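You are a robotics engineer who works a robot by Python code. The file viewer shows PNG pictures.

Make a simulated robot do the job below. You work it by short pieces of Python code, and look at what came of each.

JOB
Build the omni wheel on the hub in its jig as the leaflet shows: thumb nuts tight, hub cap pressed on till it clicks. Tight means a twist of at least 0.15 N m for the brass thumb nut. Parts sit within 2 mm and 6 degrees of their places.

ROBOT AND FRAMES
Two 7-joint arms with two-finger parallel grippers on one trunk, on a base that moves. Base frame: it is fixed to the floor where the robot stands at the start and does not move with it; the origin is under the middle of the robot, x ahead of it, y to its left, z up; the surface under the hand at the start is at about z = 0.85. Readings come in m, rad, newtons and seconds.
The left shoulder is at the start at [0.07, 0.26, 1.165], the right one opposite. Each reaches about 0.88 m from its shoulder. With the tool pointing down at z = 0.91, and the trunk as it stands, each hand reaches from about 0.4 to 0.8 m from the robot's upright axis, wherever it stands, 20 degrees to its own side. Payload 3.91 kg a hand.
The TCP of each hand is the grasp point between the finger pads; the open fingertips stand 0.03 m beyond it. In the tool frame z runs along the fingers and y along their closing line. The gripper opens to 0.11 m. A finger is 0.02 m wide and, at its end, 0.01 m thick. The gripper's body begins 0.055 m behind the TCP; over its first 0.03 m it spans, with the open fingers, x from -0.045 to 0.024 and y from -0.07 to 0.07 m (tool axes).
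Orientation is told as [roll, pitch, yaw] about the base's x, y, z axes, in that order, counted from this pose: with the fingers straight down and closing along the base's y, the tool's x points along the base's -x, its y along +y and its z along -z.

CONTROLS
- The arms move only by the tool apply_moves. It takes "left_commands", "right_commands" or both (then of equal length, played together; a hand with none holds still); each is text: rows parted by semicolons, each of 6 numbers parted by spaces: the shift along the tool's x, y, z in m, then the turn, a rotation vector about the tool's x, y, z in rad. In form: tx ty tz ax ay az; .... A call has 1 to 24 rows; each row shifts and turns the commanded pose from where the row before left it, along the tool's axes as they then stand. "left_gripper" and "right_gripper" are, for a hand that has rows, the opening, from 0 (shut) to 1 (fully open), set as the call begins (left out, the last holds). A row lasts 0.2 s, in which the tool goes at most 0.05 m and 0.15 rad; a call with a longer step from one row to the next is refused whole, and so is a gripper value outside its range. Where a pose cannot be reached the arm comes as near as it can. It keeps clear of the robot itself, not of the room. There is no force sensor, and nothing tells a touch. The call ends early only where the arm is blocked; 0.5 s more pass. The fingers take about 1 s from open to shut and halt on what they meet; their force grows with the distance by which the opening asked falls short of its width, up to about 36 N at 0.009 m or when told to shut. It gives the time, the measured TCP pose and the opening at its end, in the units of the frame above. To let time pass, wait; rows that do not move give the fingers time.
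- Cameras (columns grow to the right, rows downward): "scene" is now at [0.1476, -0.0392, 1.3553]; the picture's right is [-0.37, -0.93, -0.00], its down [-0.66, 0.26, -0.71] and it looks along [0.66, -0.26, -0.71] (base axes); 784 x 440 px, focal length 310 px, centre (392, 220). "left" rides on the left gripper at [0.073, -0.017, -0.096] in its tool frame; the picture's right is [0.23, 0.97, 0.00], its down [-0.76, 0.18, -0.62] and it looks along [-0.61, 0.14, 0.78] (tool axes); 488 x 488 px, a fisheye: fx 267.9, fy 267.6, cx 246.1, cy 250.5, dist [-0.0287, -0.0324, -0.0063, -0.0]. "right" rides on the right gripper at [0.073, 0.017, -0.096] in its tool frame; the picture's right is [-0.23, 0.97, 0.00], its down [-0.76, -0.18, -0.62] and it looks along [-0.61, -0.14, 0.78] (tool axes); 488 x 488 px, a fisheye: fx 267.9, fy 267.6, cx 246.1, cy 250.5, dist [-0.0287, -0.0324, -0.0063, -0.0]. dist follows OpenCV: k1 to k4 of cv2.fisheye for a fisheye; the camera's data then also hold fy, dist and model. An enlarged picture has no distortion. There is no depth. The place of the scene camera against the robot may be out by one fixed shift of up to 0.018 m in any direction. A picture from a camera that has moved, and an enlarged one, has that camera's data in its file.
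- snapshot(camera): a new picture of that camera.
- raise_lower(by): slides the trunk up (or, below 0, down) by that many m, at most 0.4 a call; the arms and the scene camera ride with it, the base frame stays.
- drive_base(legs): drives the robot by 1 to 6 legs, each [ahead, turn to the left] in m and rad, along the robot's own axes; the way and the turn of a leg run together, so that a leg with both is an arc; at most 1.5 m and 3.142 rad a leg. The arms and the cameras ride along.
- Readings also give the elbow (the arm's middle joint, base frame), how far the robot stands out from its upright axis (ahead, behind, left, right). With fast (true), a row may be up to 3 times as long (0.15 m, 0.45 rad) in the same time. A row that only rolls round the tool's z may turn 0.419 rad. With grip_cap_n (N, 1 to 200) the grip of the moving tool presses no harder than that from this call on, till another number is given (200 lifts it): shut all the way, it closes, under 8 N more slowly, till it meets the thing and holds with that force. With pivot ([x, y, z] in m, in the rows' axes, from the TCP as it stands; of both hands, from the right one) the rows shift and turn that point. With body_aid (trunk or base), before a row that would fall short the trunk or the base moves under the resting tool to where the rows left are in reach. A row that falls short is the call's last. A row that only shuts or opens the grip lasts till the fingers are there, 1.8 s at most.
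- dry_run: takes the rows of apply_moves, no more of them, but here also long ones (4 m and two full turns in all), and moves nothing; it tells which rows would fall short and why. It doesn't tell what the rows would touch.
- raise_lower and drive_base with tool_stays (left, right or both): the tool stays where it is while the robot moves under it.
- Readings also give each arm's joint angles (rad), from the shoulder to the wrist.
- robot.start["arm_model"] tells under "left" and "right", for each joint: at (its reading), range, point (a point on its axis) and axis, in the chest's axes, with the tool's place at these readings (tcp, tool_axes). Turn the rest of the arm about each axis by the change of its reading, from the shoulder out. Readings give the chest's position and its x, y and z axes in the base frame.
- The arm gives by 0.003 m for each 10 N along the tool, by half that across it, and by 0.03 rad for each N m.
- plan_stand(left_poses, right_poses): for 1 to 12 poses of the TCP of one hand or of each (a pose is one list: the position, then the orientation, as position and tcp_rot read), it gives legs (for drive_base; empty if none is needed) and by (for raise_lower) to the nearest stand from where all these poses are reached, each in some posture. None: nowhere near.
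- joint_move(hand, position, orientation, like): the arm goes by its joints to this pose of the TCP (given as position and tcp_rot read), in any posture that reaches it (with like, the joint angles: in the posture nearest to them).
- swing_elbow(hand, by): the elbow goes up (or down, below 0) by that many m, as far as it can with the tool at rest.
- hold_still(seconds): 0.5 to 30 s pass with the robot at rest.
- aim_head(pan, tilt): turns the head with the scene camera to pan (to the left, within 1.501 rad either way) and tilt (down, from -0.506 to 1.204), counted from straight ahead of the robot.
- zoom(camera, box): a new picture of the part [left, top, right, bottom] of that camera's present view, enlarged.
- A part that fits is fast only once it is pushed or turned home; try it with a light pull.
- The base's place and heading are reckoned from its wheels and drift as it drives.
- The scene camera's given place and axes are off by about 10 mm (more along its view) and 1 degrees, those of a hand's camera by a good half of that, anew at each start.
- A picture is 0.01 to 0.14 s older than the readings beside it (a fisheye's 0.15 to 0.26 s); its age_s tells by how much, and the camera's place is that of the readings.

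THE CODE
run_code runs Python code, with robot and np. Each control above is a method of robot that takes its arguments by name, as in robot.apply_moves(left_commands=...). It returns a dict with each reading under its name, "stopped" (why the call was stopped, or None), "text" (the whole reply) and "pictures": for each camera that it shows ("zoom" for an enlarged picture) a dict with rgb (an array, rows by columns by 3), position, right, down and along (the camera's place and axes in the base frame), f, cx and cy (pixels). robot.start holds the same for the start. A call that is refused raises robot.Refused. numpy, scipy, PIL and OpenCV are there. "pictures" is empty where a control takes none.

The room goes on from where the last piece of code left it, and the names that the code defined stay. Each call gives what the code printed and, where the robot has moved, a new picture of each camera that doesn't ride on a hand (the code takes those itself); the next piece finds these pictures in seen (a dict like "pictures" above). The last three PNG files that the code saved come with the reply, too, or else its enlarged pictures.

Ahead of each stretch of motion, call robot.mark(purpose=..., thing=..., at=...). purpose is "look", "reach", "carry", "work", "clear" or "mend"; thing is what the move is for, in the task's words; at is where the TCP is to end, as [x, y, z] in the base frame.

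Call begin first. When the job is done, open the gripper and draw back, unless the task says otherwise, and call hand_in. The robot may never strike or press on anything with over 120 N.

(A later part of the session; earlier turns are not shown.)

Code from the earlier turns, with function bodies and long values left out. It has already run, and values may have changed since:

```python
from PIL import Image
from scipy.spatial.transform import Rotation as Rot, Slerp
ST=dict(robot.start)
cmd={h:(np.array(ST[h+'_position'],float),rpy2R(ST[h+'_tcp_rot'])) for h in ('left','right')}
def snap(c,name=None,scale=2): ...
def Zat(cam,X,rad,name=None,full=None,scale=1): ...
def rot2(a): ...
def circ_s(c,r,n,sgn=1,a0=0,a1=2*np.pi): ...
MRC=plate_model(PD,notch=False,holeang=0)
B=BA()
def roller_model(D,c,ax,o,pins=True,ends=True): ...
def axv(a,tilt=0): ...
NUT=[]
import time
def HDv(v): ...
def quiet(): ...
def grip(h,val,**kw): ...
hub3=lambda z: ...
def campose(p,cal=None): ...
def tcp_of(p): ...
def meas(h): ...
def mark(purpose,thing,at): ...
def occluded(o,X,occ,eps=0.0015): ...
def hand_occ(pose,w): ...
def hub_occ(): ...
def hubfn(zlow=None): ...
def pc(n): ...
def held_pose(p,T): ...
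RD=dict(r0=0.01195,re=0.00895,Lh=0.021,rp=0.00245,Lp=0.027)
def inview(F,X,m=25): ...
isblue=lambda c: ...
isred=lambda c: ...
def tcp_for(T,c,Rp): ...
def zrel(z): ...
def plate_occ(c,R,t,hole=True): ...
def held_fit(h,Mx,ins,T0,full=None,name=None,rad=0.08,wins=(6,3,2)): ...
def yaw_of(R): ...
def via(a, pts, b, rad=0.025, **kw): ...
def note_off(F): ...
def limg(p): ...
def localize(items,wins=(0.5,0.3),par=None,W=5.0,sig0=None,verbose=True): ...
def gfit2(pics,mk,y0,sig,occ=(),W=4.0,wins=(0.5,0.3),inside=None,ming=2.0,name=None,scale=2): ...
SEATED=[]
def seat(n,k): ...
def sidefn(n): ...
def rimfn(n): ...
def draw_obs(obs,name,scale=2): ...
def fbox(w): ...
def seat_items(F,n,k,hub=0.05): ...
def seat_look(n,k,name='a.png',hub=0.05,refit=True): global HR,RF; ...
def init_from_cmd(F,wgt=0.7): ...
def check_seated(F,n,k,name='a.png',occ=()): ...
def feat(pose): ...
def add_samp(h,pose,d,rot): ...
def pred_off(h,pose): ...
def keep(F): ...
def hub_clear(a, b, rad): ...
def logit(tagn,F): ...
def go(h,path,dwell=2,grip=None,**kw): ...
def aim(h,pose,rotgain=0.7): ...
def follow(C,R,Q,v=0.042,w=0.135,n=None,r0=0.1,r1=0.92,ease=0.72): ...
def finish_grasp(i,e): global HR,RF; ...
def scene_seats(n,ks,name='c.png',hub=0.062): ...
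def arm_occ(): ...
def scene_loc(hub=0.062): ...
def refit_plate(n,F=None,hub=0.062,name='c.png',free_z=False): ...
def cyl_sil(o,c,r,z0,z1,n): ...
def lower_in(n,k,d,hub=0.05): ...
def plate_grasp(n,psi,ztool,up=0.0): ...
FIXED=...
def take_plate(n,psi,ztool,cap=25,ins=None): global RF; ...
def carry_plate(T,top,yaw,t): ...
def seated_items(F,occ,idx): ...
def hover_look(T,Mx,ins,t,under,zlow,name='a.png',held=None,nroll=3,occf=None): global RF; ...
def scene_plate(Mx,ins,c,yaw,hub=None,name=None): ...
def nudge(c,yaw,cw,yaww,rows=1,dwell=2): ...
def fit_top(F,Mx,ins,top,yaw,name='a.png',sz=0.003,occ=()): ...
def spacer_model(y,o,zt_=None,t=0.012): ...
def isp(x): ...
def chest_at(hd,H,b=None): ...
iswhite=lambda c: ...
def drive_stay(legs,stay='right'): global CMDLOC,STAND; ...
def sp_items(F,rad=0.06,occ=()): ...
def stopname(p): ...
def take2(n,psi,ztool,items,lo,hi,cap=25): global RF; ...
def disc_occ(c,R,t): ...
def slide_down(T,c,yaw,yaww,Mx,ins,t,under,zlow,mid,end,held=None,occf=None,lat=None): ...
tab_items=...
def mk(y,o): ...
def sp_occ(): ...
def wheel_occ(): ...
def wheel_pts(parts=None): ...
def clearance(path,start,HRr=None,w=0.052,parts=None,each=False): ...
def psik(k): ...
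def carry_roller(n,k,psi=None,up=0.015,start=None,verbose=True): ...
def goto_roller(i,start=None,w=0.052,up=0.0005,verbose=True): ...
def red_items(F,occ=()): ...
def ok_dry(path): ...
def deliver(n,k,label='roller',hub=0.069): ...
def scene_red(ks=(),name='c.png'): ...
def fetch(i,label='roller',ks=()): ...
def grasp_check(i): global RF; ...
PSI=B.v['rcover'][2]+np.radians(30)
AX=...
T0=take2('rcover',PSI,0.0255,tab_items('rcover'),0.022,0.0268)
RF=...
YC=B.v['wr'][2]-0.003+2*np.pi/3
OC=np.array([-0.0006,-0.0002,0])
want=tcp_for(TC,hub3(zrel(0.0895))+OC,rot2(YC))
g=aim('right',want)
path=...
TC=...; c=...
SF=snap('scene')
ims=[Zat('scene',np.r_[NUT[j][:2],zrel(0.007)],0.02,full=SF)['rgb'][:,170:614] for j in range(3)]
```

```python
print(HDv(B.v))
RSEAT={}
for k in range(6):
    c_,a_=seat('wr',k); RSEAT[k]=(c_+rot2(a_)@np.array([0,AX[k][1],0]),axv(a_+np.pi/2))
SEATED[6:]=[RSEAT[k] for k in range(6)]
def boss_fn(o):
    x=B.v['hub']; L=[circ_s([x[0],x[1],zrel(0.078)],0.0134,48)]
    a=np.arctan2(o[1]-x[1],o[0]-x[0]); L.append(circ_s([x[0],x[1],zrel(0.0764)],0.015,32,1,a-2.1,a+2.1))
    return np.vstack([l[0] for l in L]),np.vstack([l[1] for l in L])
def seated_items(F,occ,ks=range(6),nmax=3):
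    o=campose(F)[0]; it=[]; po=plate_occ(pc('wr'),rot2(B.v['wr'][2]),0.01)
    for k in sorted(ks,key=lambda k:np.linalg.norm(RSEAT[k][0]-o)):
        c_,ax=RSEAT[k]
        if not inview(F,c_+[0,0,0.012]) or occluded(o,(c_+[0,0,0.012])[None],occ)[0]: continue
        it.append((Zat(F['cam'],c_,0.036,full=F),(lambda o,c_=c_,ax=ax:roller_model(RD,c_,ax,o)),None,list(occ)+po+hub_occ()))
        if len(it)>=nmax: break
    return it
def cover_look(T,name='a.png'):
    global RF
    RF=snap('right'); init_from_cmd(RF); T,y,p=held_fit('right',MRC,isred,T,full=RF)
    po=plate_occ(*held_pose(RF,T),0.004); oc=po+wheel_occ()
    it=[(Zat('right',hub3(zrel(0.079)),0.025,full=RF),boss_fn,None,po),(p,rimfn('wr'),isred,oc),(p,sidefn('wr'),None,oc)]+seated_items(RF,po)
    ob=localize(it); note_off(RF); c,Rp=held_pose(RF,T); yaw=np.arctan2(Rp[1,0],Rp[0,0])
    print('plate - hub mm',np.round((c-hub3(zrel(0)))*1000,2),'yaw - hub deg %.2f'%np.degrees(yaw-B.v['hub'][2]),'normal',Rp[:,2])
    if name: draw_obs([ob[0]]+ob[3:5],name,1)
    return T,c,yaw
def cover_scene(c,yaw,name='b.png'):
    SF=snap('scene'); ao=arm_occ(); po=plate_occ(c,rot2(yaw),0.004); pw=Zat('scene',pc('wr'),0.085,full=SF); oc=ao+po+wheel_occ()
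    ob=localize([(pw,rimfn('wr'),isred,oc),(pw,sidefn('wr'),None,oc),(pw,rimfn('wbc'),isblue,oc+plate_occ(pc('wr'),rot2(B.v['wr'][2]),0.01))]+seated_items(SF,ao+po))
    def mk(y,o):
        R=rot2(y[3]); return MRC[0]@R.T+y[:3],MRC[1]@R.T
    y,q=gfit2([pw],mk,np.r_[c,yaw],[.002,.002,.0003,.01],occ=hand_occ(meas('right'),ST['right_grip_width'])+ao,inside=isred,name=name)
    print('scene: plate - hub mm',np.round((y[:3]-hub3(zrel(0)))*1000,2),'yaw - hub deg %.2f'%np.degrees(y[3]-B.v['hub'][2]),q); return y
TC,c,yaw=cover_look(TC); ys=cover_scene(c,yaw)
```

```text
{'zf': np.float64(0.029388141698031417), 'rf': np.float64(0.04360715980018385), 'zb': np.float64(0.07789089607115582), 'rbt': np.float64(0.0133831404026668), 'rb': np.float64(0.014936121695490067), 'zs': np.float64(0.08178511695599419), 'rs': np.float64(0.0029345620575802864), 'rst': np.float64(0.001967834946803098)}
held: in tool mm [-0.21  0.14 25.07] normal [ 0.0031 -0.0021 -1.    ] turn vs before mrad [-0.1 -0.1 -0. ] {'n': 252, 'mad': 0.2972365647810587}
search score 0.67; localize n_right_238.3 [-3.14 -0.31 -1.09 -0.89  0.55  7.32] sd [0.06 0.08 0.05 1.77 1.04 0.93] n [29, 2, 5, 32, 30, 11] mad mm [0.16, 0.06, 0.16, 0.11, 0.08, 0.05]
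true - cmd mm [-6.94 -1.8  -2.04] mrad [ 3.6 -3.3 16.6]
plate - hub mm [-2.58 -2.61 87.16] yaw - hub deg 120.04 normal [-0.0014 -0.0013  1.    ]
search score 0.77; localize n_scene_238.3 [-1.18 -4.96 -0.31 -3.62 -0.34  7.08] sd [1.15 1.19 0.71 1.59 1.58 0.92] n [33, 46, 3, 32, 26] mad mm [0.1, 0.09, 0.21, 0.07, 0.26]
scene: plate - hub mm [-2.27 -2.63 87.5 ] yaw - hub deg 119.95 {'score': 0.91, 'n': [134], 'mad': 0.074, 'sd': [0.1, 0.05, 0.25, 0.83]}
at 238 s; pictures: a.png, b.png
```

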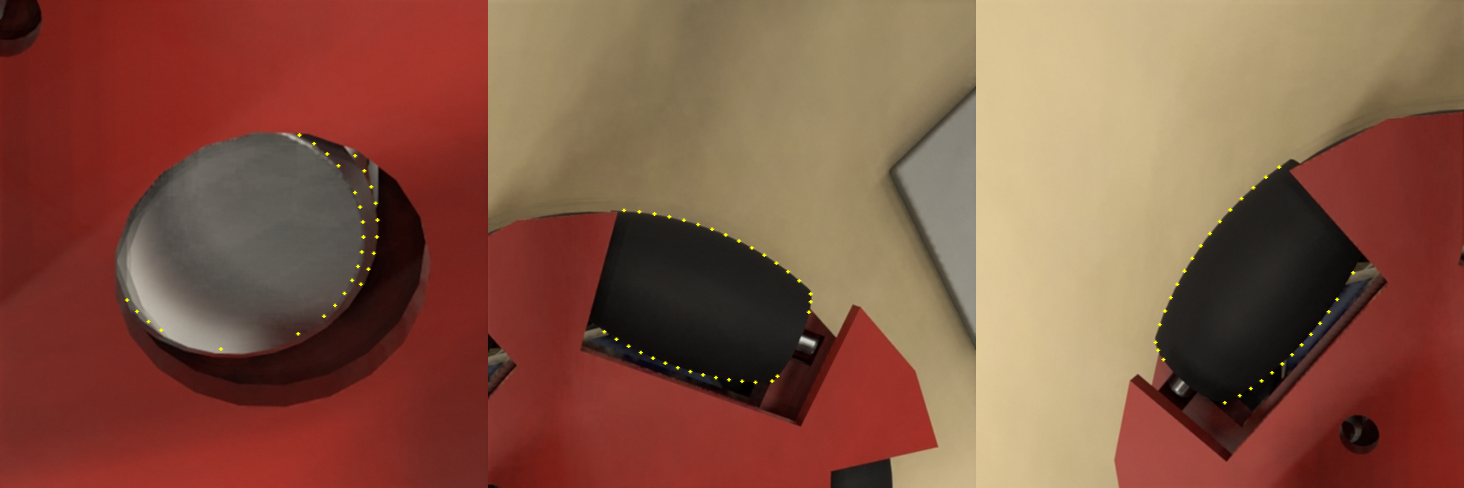

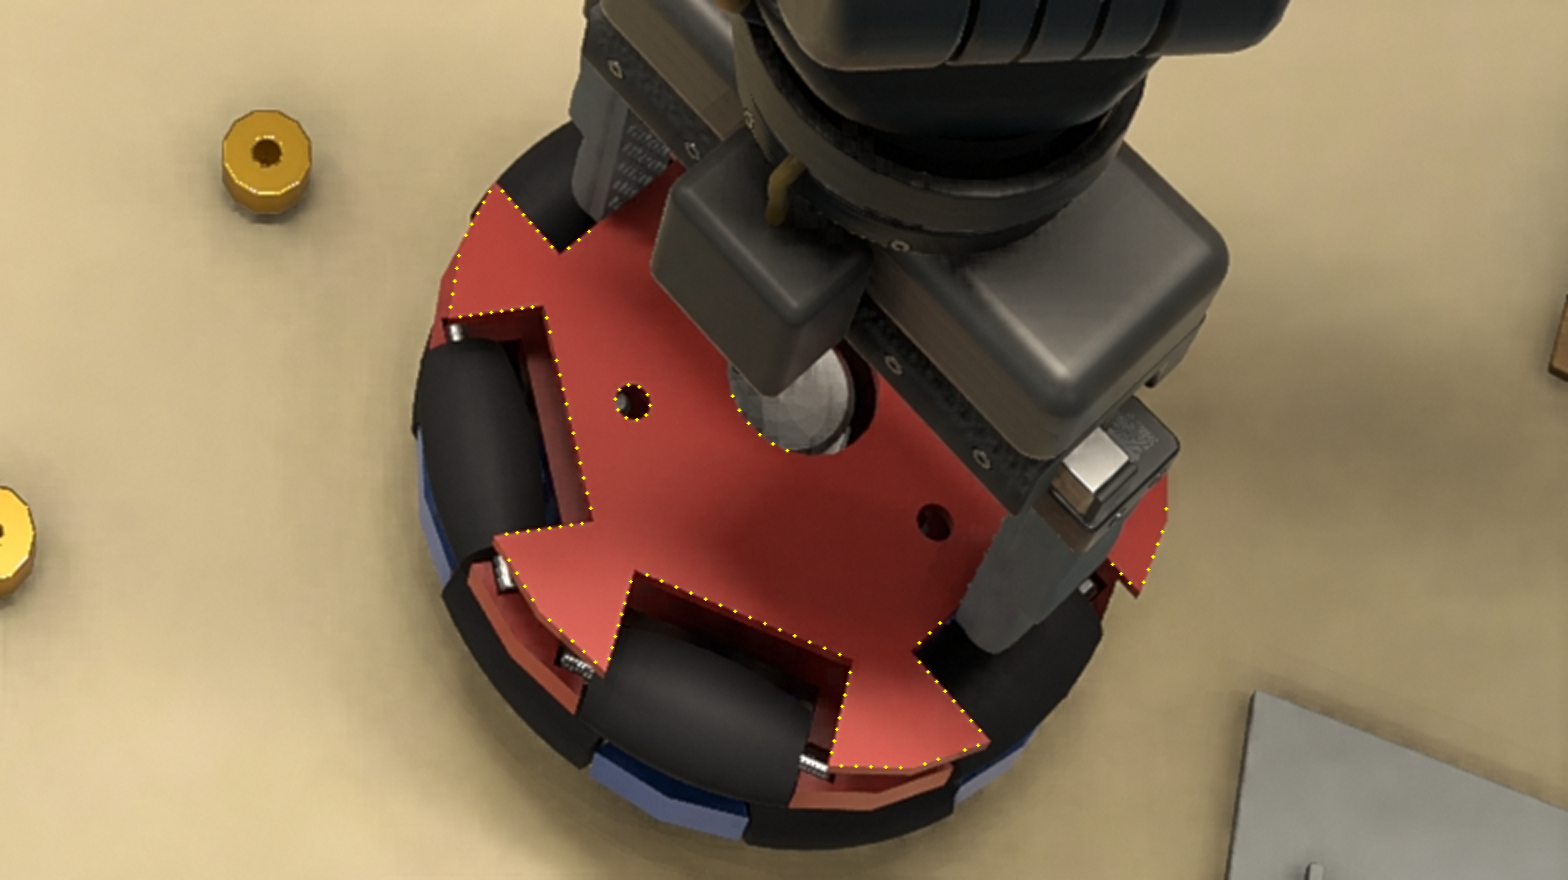

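```python
keep(RF); cm=0.5*(c+ys[:3])
nudge(cm,yaw,hub3(zrel(0.0875))+OC,YC,rows=1,dwell=2)
TC,c,yaw=cover_look(TC); ys=cover_scene(c,yaw)
```

```text
right t=239.0 pos [ 0.5165 -0.2813  0.9645] rpy [-0.005  0.004  2.339] err mm [-4.1135 -0.6143 -0.2212] rot err [ 0.0037 -0.0046  0.0073] w 0.0985 q [1.176, 0.766, -1.808, 2.051, -1.23, -0.49, 0.967]
held: in tool mm [-0.19  0.12 25.06] normal [ 0.0028 -0.0023 -1.    ] turn vs before mrad [-0.3  0.3  0.2] {'n': 240, 'mad': 0.2901324072051936}
search score 0.74; localize n_right_239.0 [-3.55 -1.41 -1.74  1.23  0.92  9.89] sd [0.06 0.1  0.05 1.87 1.15 0.82] n [29, 5, 3, 30, 30, 12] mad mm [0.19, 0.7, 0.2, 0.09, 0.08, 0.03]
true - cmd mm [-7.67 -2.01 -1.96] mrad [ 4.9 -3.7 17.2]
plate - hub mm [-1.45 -0.37 87.42] yaw - hub deg 119.54 normal [-0.0018 -0.0022  1.    ]
search score 0.73; localize n_scene_239.0 [-1.23 -4.63  0.28 -3.95 -0.14  6.65] sd [1.15 1.15 0.65 1.53 1.6  1.01] n [35, 50, 2, 29, 24, 11] mad mm [0.17, 0.13, 0.15, 0.08, 0.25, 0.33]
scene: plate - hub mm [-1.12 -0.12 87.81] yaw - hub deg 119.40 {'score': 0.95, 'n': [132], 'mad': 0.08, 'sd': [0.1, 0.05, 0.25, 0.83]}
at 239 s; pictures: scene, a.png, b.png
```

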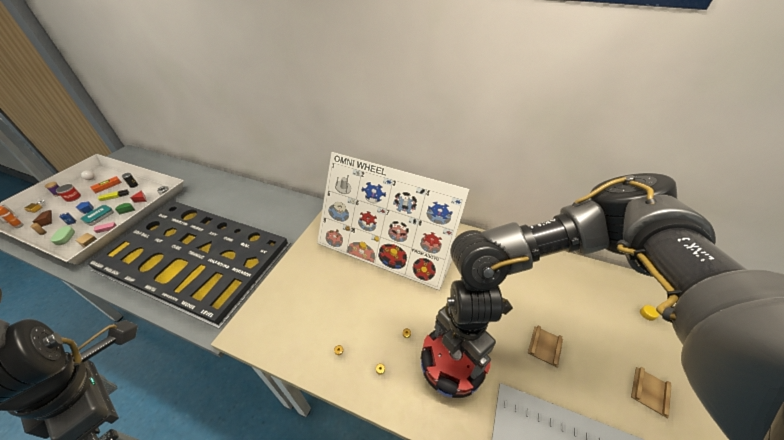

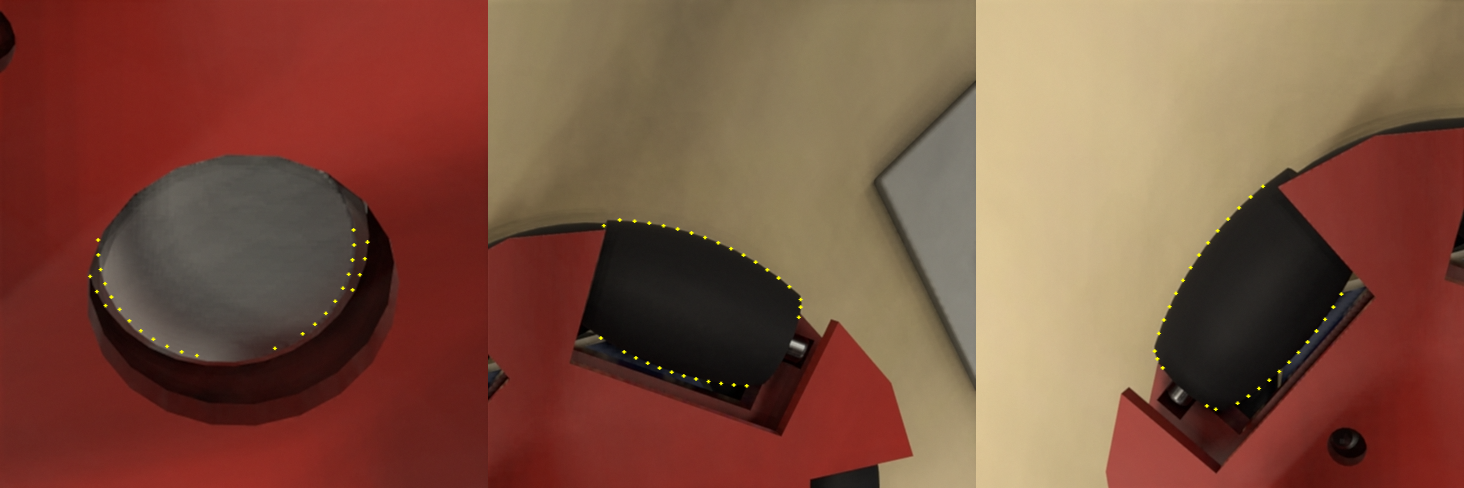

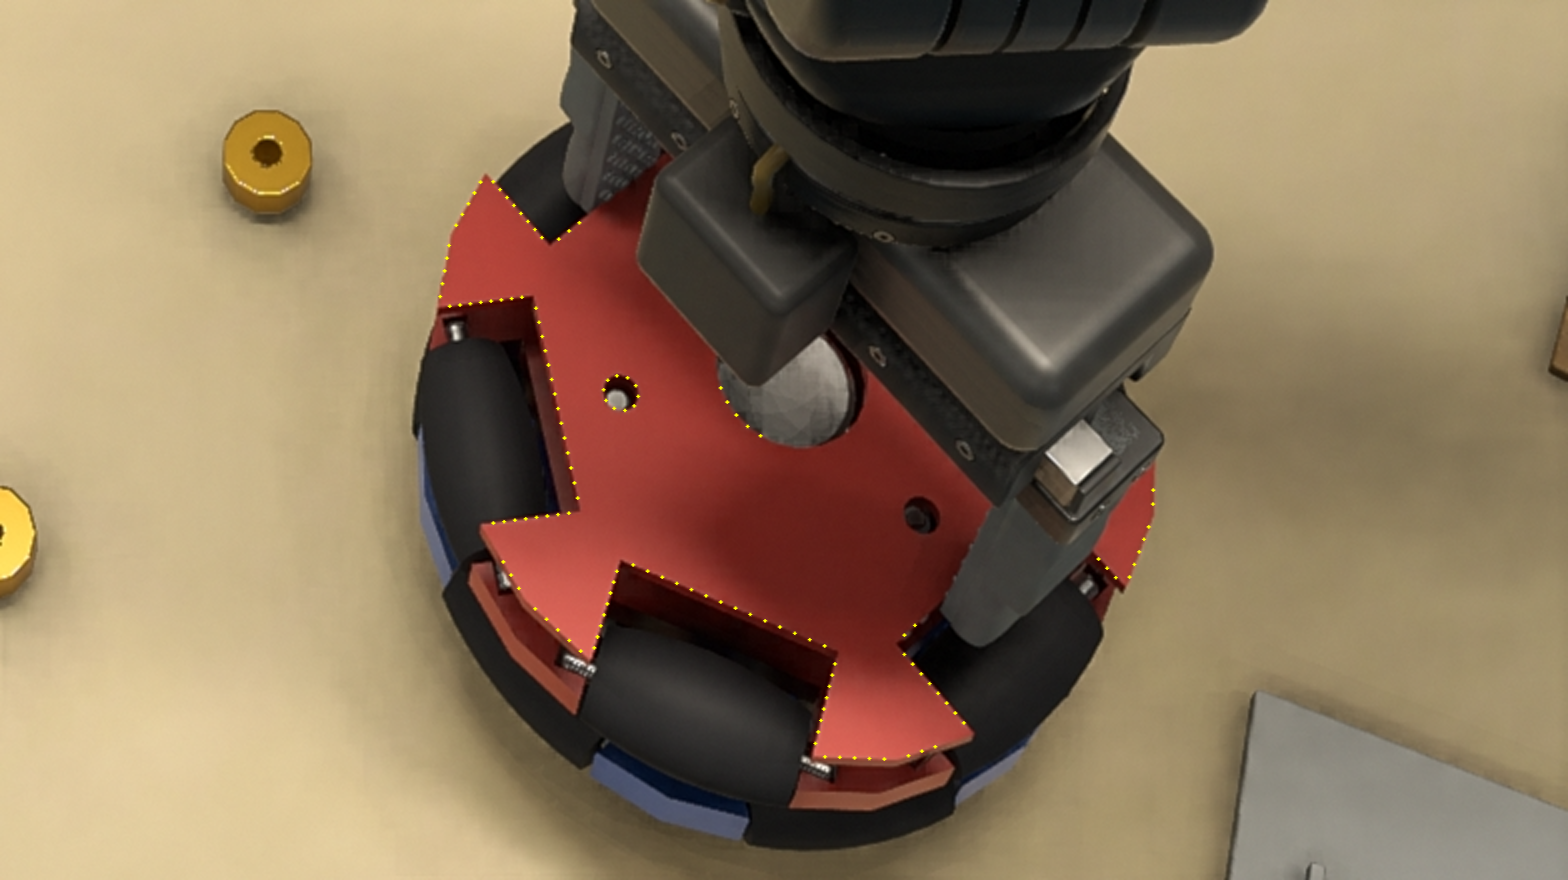

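```python
cm=0.5*(c+ys[:3]); p_,C=cmd['right']; d=hub3(zrel(0.0803))+OC+[0.0002,0,0]-cm
go('right',[(p_+d*[1,1,s],C) for s in(0.2,0.6,1.0)],2)
TC,c,yaw=cover_look(TC); ys=cover_scene(c,yaw)
```

```text
right t=240.1 pos [ 0.5191 -0.2814  0.9579] rpy [-0.003  0.002  2.34 ] err mm [-2.3972 -0.7695  0.493 ] rot err [ 0.0037 -0.0018  0.0083] w 0.0985 q [1.164, 0.763, -1.808, 2.026, -1.218, -0.49, 0.942]
held: in tool mm [-0.21  0.12 25.07] normal [ 0.0031 -0.0025 -1.    ] turn vs before mrad [-0.2 -0.3  0. ] {'n': 253, 'mad': 0.2880477417938447}
search score 0.55; localize n_right_240.1 [-4.11 -0.33 -0.09  3.03 -0.64  0.21] sd [0.08 0.09 0.08 2.   1.9  1.31] n [50, 2, 1, 22, 23, 0] mad mm [0.13, 0.1, 0.05, 0.04, 0.17, None]
true - cmd mm [-6.51 -1.09  0.41] mrad [ 6.8 -2.4  8.5]
plate - hub mm [ 0.55  0.66 82.46] yaw - hub deg 119.04 normal [-0.0003 -0.0041  1.    ]
search score 0.75; localize n_scene_240.1 [-1.61 -4.86  0.75 -4.29  0.23  7.73] sd [1.15 1.15 0.61 1.53 1.59 0.95] n [32, 50, 2, 29, 25, 12] mad mm [0.27, 0.13, 0.24, 0.08, 0.22, 0.29]
scene: plate - hub mm [ 0.51  0.78 82.66] yaw - hub deg 119.49 {'score': 0.94, 'n': [137], 'mad': 0.066, 'sd': [0.1, 0.05, 0.25, 0.83]}
at 240 s; pictures: scene, a.png, b.png
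```

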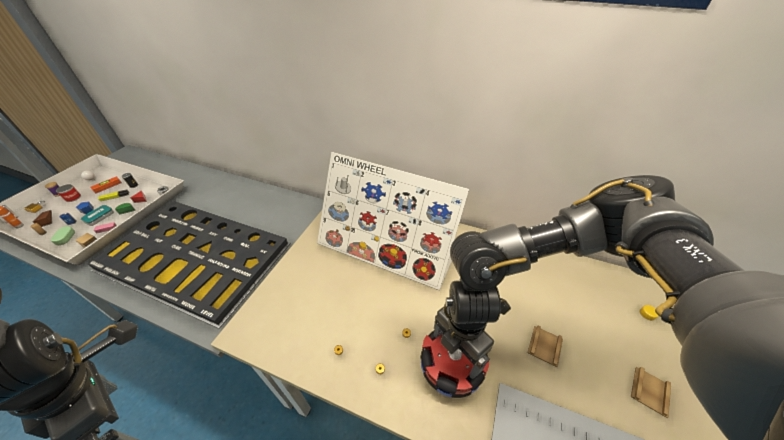

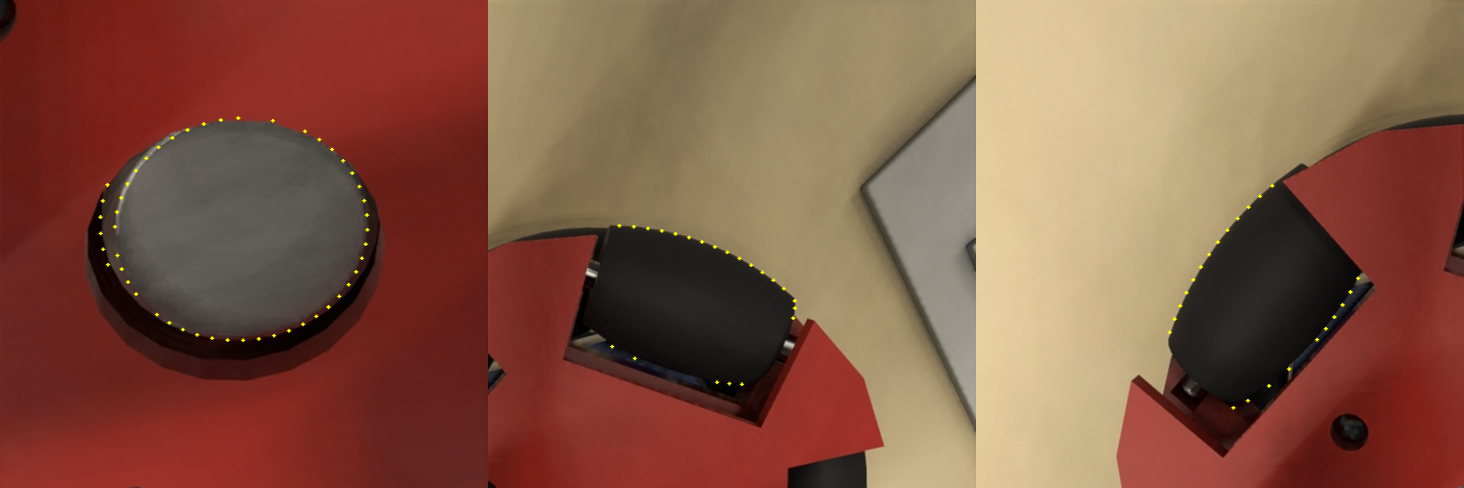

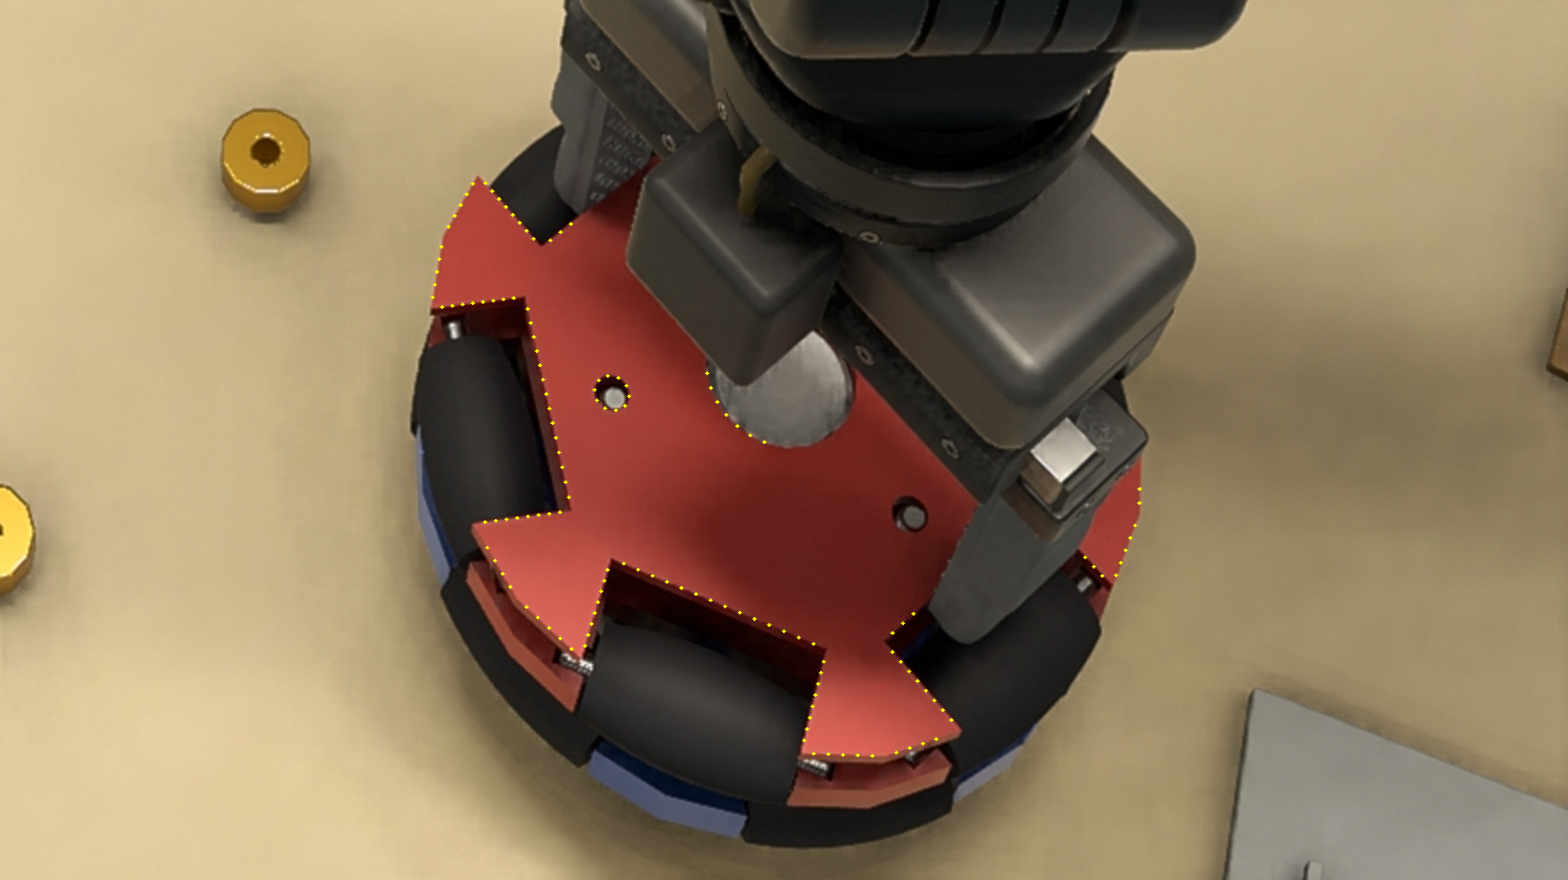

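```python
cm=0.5*(c+ys[:3]); p_,C=cmd['right']; d=hub3(zrel(0.0806))+OC-cm
go('right',[(p_+d,C)],2)
TC,c,yaw=cover_look(TC,None); ys=cover_scene(c,yaw,None); cm=0.5*(c+ys[:3])
e=cm-hub3(zrel(0))-OC; dy=ys[3]-2*np.pi/3-B.v['wr'][2]
gap=[round((AX[k][1]-(rot2(-seat('wr',k)[1])@np.r_[cm[:2]-B.v['wr'][:2],0])[1]-0.063*dy)*1000,2) for k in range(6)]; print('rollers against the cover gaps, mm',gap)
if np.abs(gap).max()<1.15:
    mark('clear','red cover',cmd['right'][0]+[0,0,0.03]); grip('right',1.0)
    RF=snap('right'); init_from_cmd(RF)
    localize([(Zat('right',hub3(zrel(0.079)),0.045,full=RF),boss_fn,None,[])]+seated_items(RF,[])); note_off(RF)
    y=fit_top(RF,MRC,isred,0.0697,ys[3],'a.png')
else: quiet()
```

```text
right t=241.0 pos [ 0.5177 -0.2821  0.954 ] rpy [-0.003  0.004  2.34 ] err mm [-2.666  -0.5485 -1.4501] rot err [ 0.0023 -0.0032  0.0083] w 0.0985 q [1.159, 0.761, -1.808, 2.019, -1.211, -0.496, 0.937]
held: in tool mm [-0.21  0.12 25.07] normal [ 0.0031 -0.0028 -1.    ] turn vs before mrad [-0.3 -0.1  0.1] {'n': 257, 'mad': 0.2968149459451632}
search score 0.72; localize n_right_241.0 [-2.96  0.56  0.64 -1.76 -1.79  3.83] sd [0.07 0.08 0.07 2.   1.73 1.44] n [55, 4, 3, 27, 26, 0] mad mm [0.07, 0.46, 0.89, 0.07, 0.09, None]
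true - cmd mm [-5.63  0.02 -0.81] mrad [ 0.5 -4.9 12.1]
plate - hub mm [ 0.37  0.7  79.28] yaw - hub deg 119.25 normal [-0.0026  0.0022  1.    ]
search score 0.72; localize n_scene_241.0 [-1.9  -5.11  1.14 -4.65  0.21 10.47] sd [1.14 1.15 0.62 1.52 1.58 0.94] n [24, 48, 1, 30, 24, 14] mad mm [0.23, 0.13, 0.21, 0.08, 0.19, 0.34]
scene: plate - hub mm [ 0.53  0.55 79.67] yaw - hub deg 119.60 {'score': 0.93, 'n': [131], 'mad': 0.077, 'sd': [0.11, 0.05, 0.26, 0.87]}
rollers against the cover gaps, mm [np.float64(-1.64), np.float64(0.54), np.float64(0.87), np.float64(1.41), np.float64(-0.11), np.float64(-1.93)]
at 241 s; pictures: scene, q.png
```

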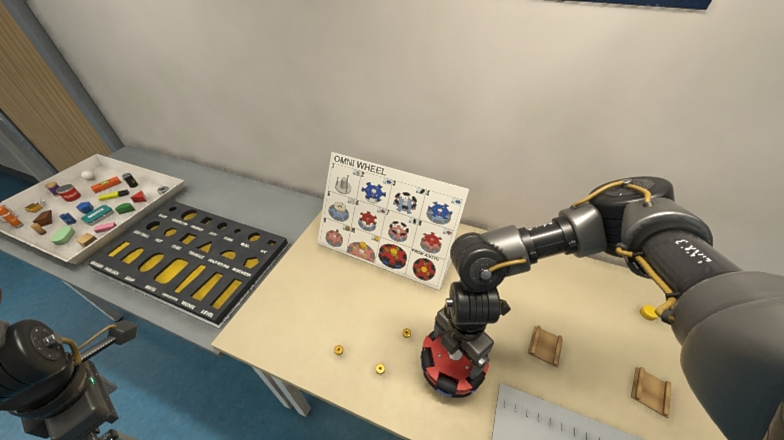

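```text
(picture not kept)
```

```python
p_,C=cmd['right']; d=np.array([-0.0015,-0.0012,0.0008])
go('right',[(p_+d,C)],2)
def cover_gap():
    global TC,c,yaw,ys,cm
    TC,c,yaw=cover_look(TC,None); ys=cover_scene(c,yaw,None); cm=0.5*(c+ys[:3]); dy=ys[3]-2*np.pi/3-B.v['wr'][2]
    gap=[round(float(AX[k][1]-(rot2(-seat('wr',k)[1])@np.r_[cm[:2]-B.v['wr'][:2],0])[1]-0.063*dy)*1000,2) for k in range(6)]; print('rollers against the cover gaps, mm',gap); return gap
def cover_release():
    global RF
    mark('clear','red cover',cmd['right'][0]+[0,0,0.03]); grip('right',1.0)
    RF=snap('right'); init_from_cmd(RF)
    localize([(Zat('right',hub3(zrel(0.079)),0.045,full=RF),boss_fn,None,[])]+seated_items(RF,[])); note_off(RF)
    return fit_top(RF,MRC,isred,0.0697,ys[3],'a.png')
gap=cover_gap()
if np.abs(gap).max()<1.2: y=cover_release()
else: quiet()
```

```text
right t=241.6 pos [ 0.5172 -0.2831  0.9557] rpy [-0.005  0.004  2.34 ] err mm [-1.669  -0.3471 -0.5501] rot err [ 0.0037 -0.0046  0.0083] w 0.0985 q [1.159, 0.764, -1.81, 2.026, -1.213, -0.499, 0.939]
held: in tool mm [-0.21  0.1  25.07] normal [ 0.0032 -0.0028 -1.    ] turn vs before mrad [-0.  -0.   0.2] {'n': 250, 'mad': 0.28607586609908503}
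search score 0.73; localize n_right_241.6 [-3.31  0.8  -1.41 -2.13 -4.36 10.74] sd [0.07 0.08 0.07 1.94 1.76 1.33] n [56, 0, 2, 29, 30, 0] mad mm [0.08, None, 0.19, 0.07, 0.15, None]
true - cmd mm [-4.98  0.46 -1.96] mrad [ 1.5 -8.9 19. ]
plate - hub mm [-0.38 -0.02 78.94] yaw - hub deg 119.63 normal [-0.0065  0.0011  1.    ]
search score 0.76; localize n_scene_241.6 [-1.12 -5.09 -0.08 -4.42  0.23  9.43] sd [1.15 1.2  0.67 1.59 1.58 1.08] n [19, 48, 2, 26, 25] mad mm [0.19, 0.16, 0.18, 0.08, 0.21]
scene: plate - hub mm [ 0.09 -0.34 79.34] yaw - hub deg 119.55 {'score': 0.92, 'n': [133], 'mad': 0.072, 'sd': [0.1, 0.05, 0.25, 0.85]}
rollers against the cover gaps, mm [-0.64, 0.76, 0.14, 0.53, -0.22, -1.1]
right t=242.2 pos [ 0.5149 -0.2829  0.9545] rpy [-0.005  0.004  2.339] err mm [-3.9684 -0.1402 -1.7501] rot err [ 0.0037 -0.0046  0.0073] w 0.11 q [1.157, 0.764, -1.81, 2.028, -1.213, -0.501, 0.942]
search score 0.71; localize n_right_242.2 [-1.41  0.55 -0.53 -5.96 -2.74 13.48] sd [0.08 0.08 0.09 2.03 1.89 0.94] n [78, 34, 32, 1] mad mm [0.16, 0.12, 0.16, 0.01]
true - cmd mm [-5.38  0.41 -2.28] mrad [-2.3 -7.3 20.8]
top - hub mm [-0.66  0.06 71.48] yaw - hub deg 119.64 tilt mrad [-40.8  -4.8] {'score': 0.99, 'n': [197], 'mad': 0.058, 'sd': [0.04, 0.03, 0.07, 0.68, 1.61, 1.62]}
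at 242 s; pictures: scene, a.png
```

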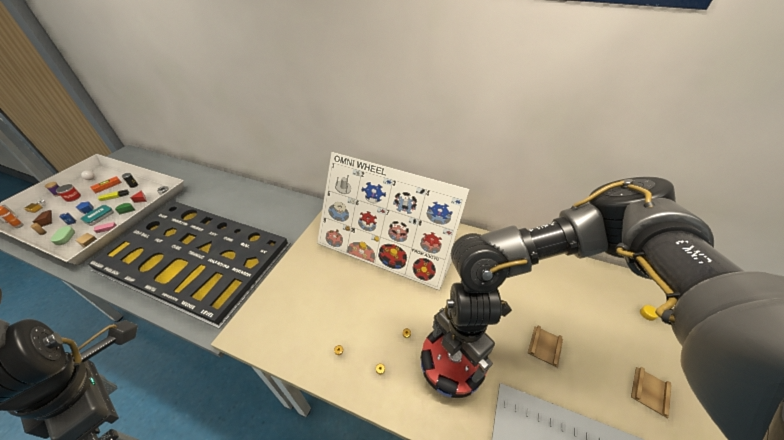

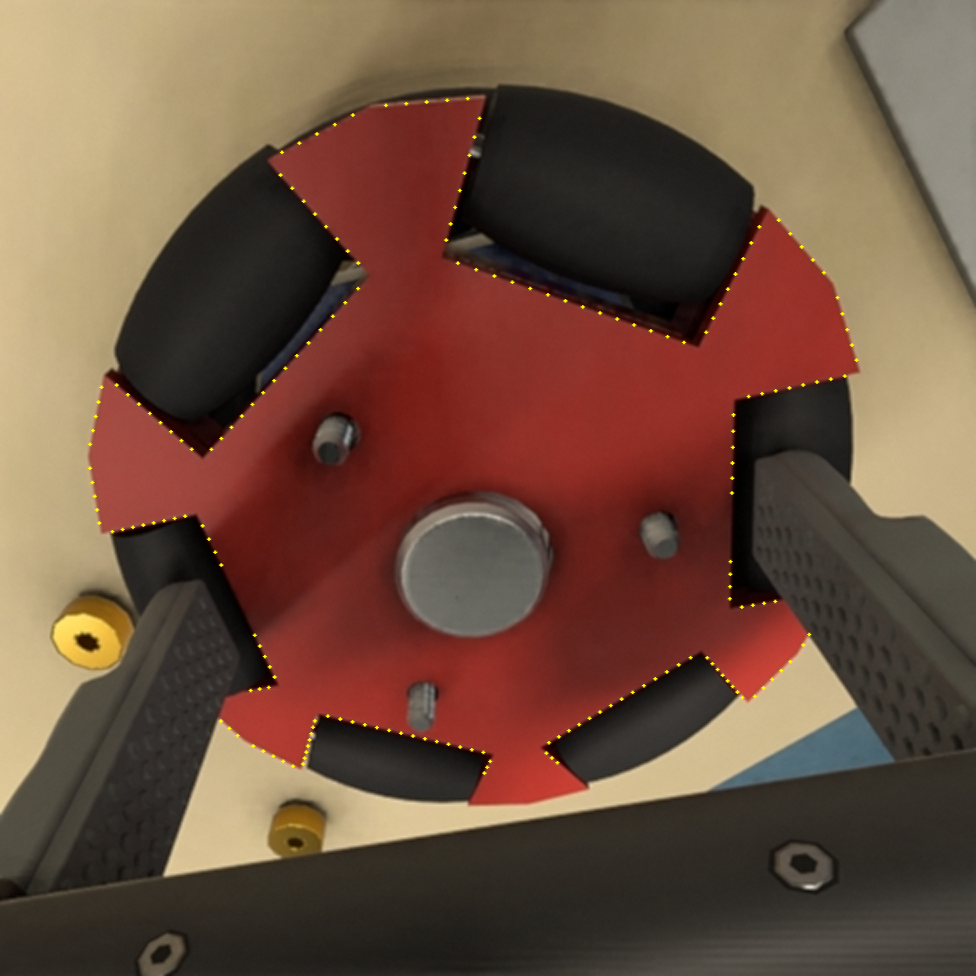

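```python
time.sleep(1.0)
RF=snap('right'); init_from_cmd(RF)
localize([(Zat('right',hub3(zrel(0.079)),0.045,full=RF),boss_fn,None,[])]+seated_items(RF,[])); note_off(RF)
y=fit_top(RF,MRC,isred,0.0705,ys[3],None)
ims=[]
for k,s in((5,-1),(5,1),(0,-1),(0,1)):
    c_,a_=seat('wr',k); X=c_+rot2(a_)@[0,s*0.021,0.007]
    ims.append(Zat('right',X,0.016,full=RF)['rgb'])
Image.fromarray(np.hstack(ims)).save('a.png')
SF=snap('scene'); Zat('scene',hub3(zrel(0.07)),0.08,'b.png',full=SF,scale=2)
c_,a_=seat('wr',5); Zat('scene',c_+rot2(a_)@[0,-0.021,0.007],0.03,'c.png',full=SF)
```

```text
search score 0.73; localize n_right_242.2 [-1.38  0.51 -0.56 -5.14 -2.19 10.64] sd [0.08 0.09 0.08 2.1  1.93 1.2 ] n [77, 35, 33, 1] mad mm [0.15, 0.09, 0.26, 0.21]
true - cmd mm [-5.34  0.37 -2.31] mrad [-1.5 -6.7 17.9]
top - hub mm [-0.65  0.04 71.44] yaw - hub deg 119.48 tilt mrad [-40.1  -4.7] {'score': 0.99, 'n': [197], 'mad': 0.062, 'sd': [0.04, 0.03, 0.07, 0.68, 1.61, 1.63]}
at 242 s; pictures: a.png, b.png, c.png
```

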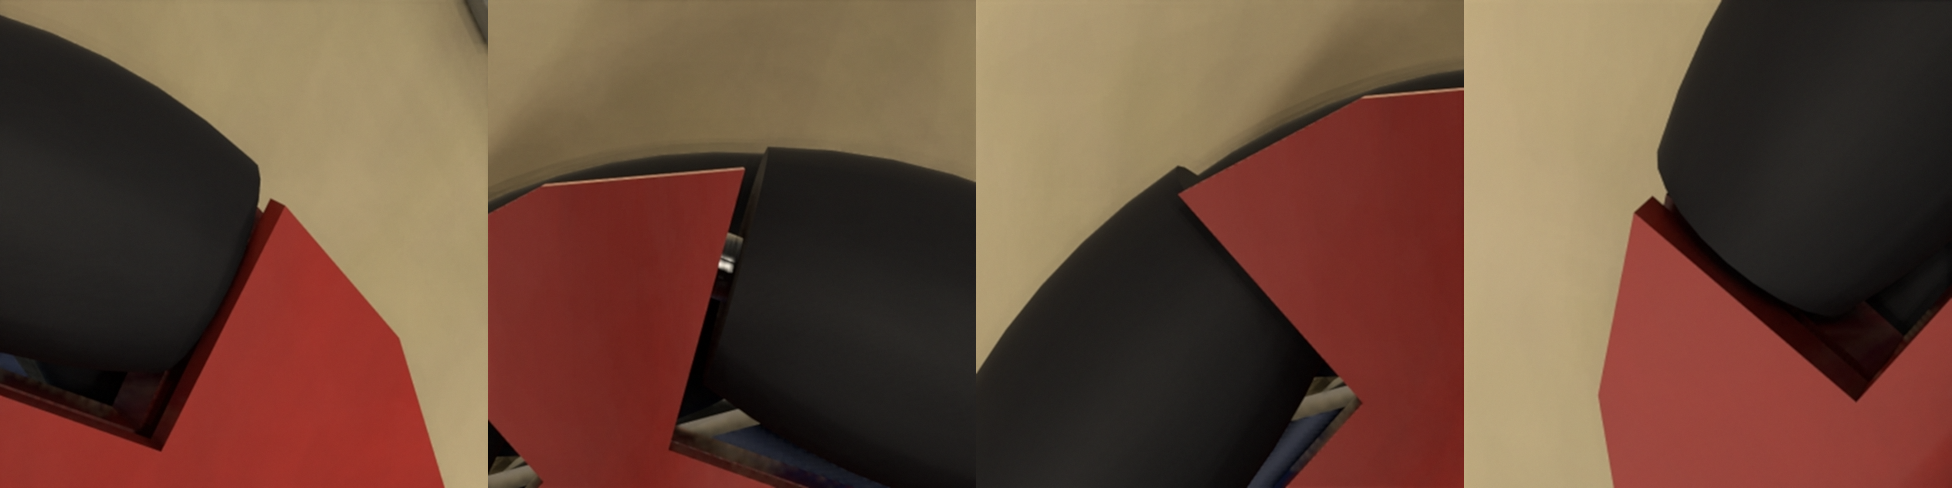

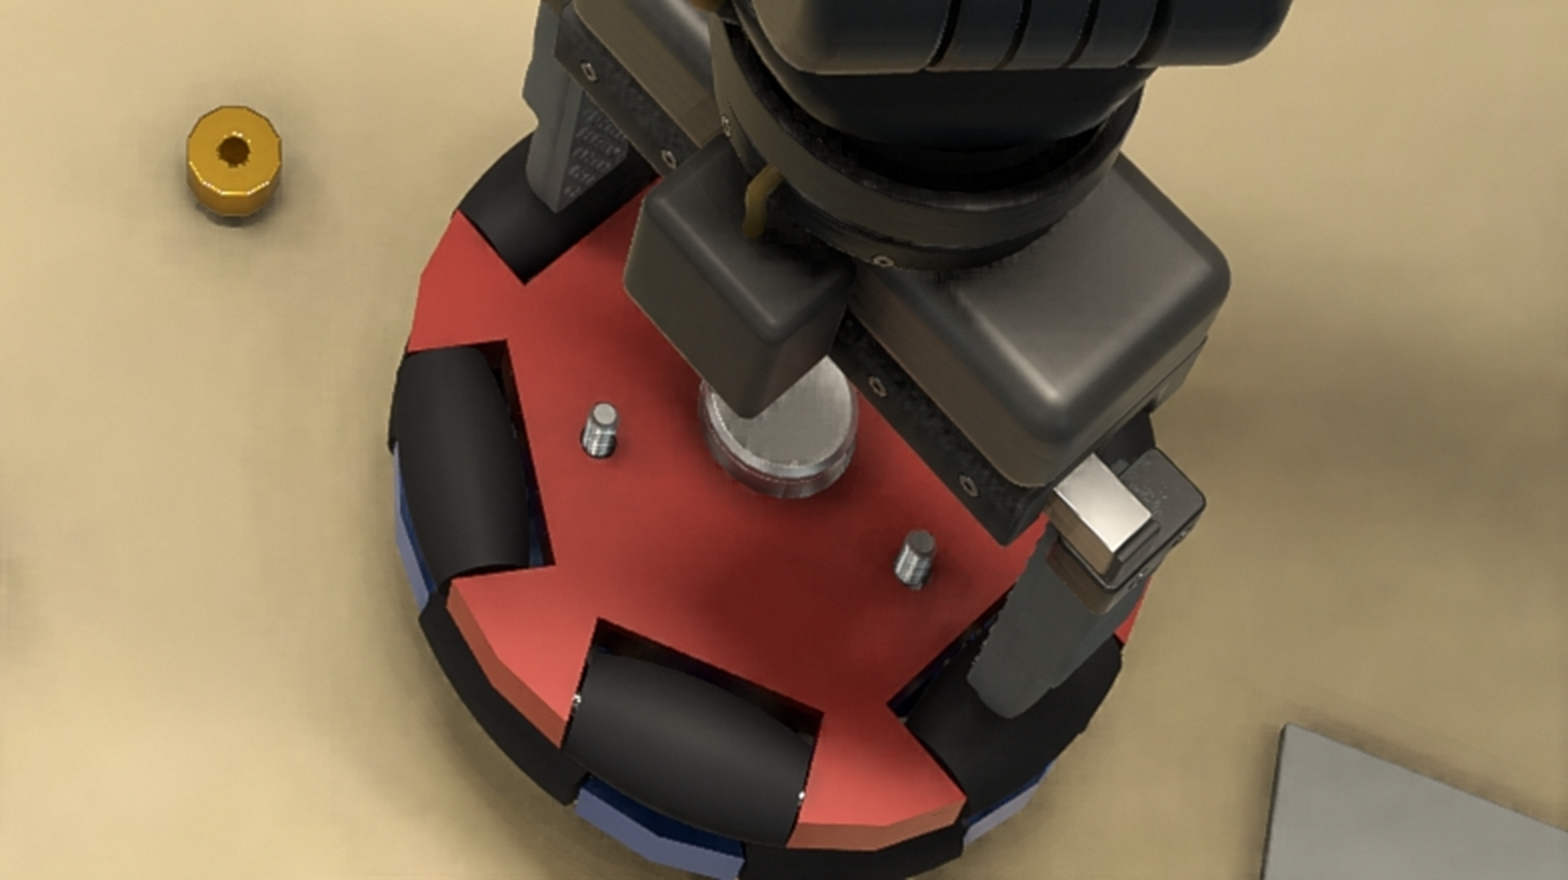

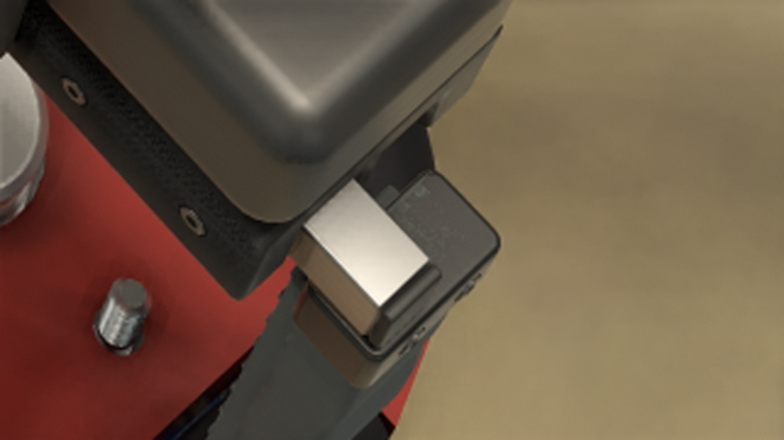

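```python
RF=snap('right'); init_from_cmd(RF); ph=Zat('right',hub3(zrel(0.079)),0.045,full=RF)
ob=localize([(ph,boss_fn,None,[]),(ph,hubfn(0.0755),None,hub_occ())]); note_off(RF); draw_obs(ob[1:],'b.png',2)
y=fit_top(RF,MRC,isred,0.072,ys[3],None)
tp,tR=tcp_of(RF); print('tcp - hub',(tp-hub3(zrel(0)))*1000,'tips',(tp[2]-0.03-zrel(0))*1000,np.degrees(yaw_of(tR)))
Rc_=Rot.from_rotvec([y[4],y[5],0]).as_matrix()@rot2(y[3]); po=plate_occ(y[:3],Rc_,0.004)
for k in (5,0):
    r_=check_seated(RF,'wr',k,'a.png' if k==5 else None,po); c_,a_=seat('wr',k); cc=c_+rot2(a_)@r_[:3]
    ac=y[3]-2*np.pi/3+k*np.pi/3; print(k,'roller against the cover gap, mm',(rot2(-ac)@(cc-y[:3]))[1]*1000)
```

```text
search score 0.81; localize n_right_242.2 [-1.07 -0.16  0.05  0.13 -0.36  9.92] sd [0.07 0.08 0.11 2.51 2.59 1.15] n [77, 123] mad mm [0.12, 0.14]
true - cmd mm [-5.04 -0.3  -1.7 ] mrad [ 3.8 -4.9 17.2]
top - hub mm [-0.4  -0.47 72.08] yaw - hub deg 119.45 tilt mrad [-35.1  -2.2] {'score': 1.0, 'n': [199], 'mad': 0.061, 'sd': [0.04, 0.03, 0.07, 0.68, 1.61, 1.62]}
tcp - hub [ -0.4832  -0.8282 104.2647] tips 74.26465360786705 134.41298316700355
seated? radial, axial, up mm, yaw, tilt mrad [ 0.51 -1.   -1.02  0.47  1.83] {'score': 0.96, 'n': [29], 'mad': 0.048, 'sd': [0.02, 0.09, 0.21, 2.06, 17.71]}
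5 roller against the cover gap, mm -0.9308125706866301
seated? radial, axial, up mm, yaw, tilt mrad [ 0.5  -0.93 -1.   -1.65  3.16] {'score': 0.97, 'n': [30], 'mad': 0.043, 'sd': [0.02, 0.12, 0.21, 2.01, 16.35]}
0 roller against the cover gap, mm -0.3570867652901017
at 242 s; pictures: b.png, a.png
```

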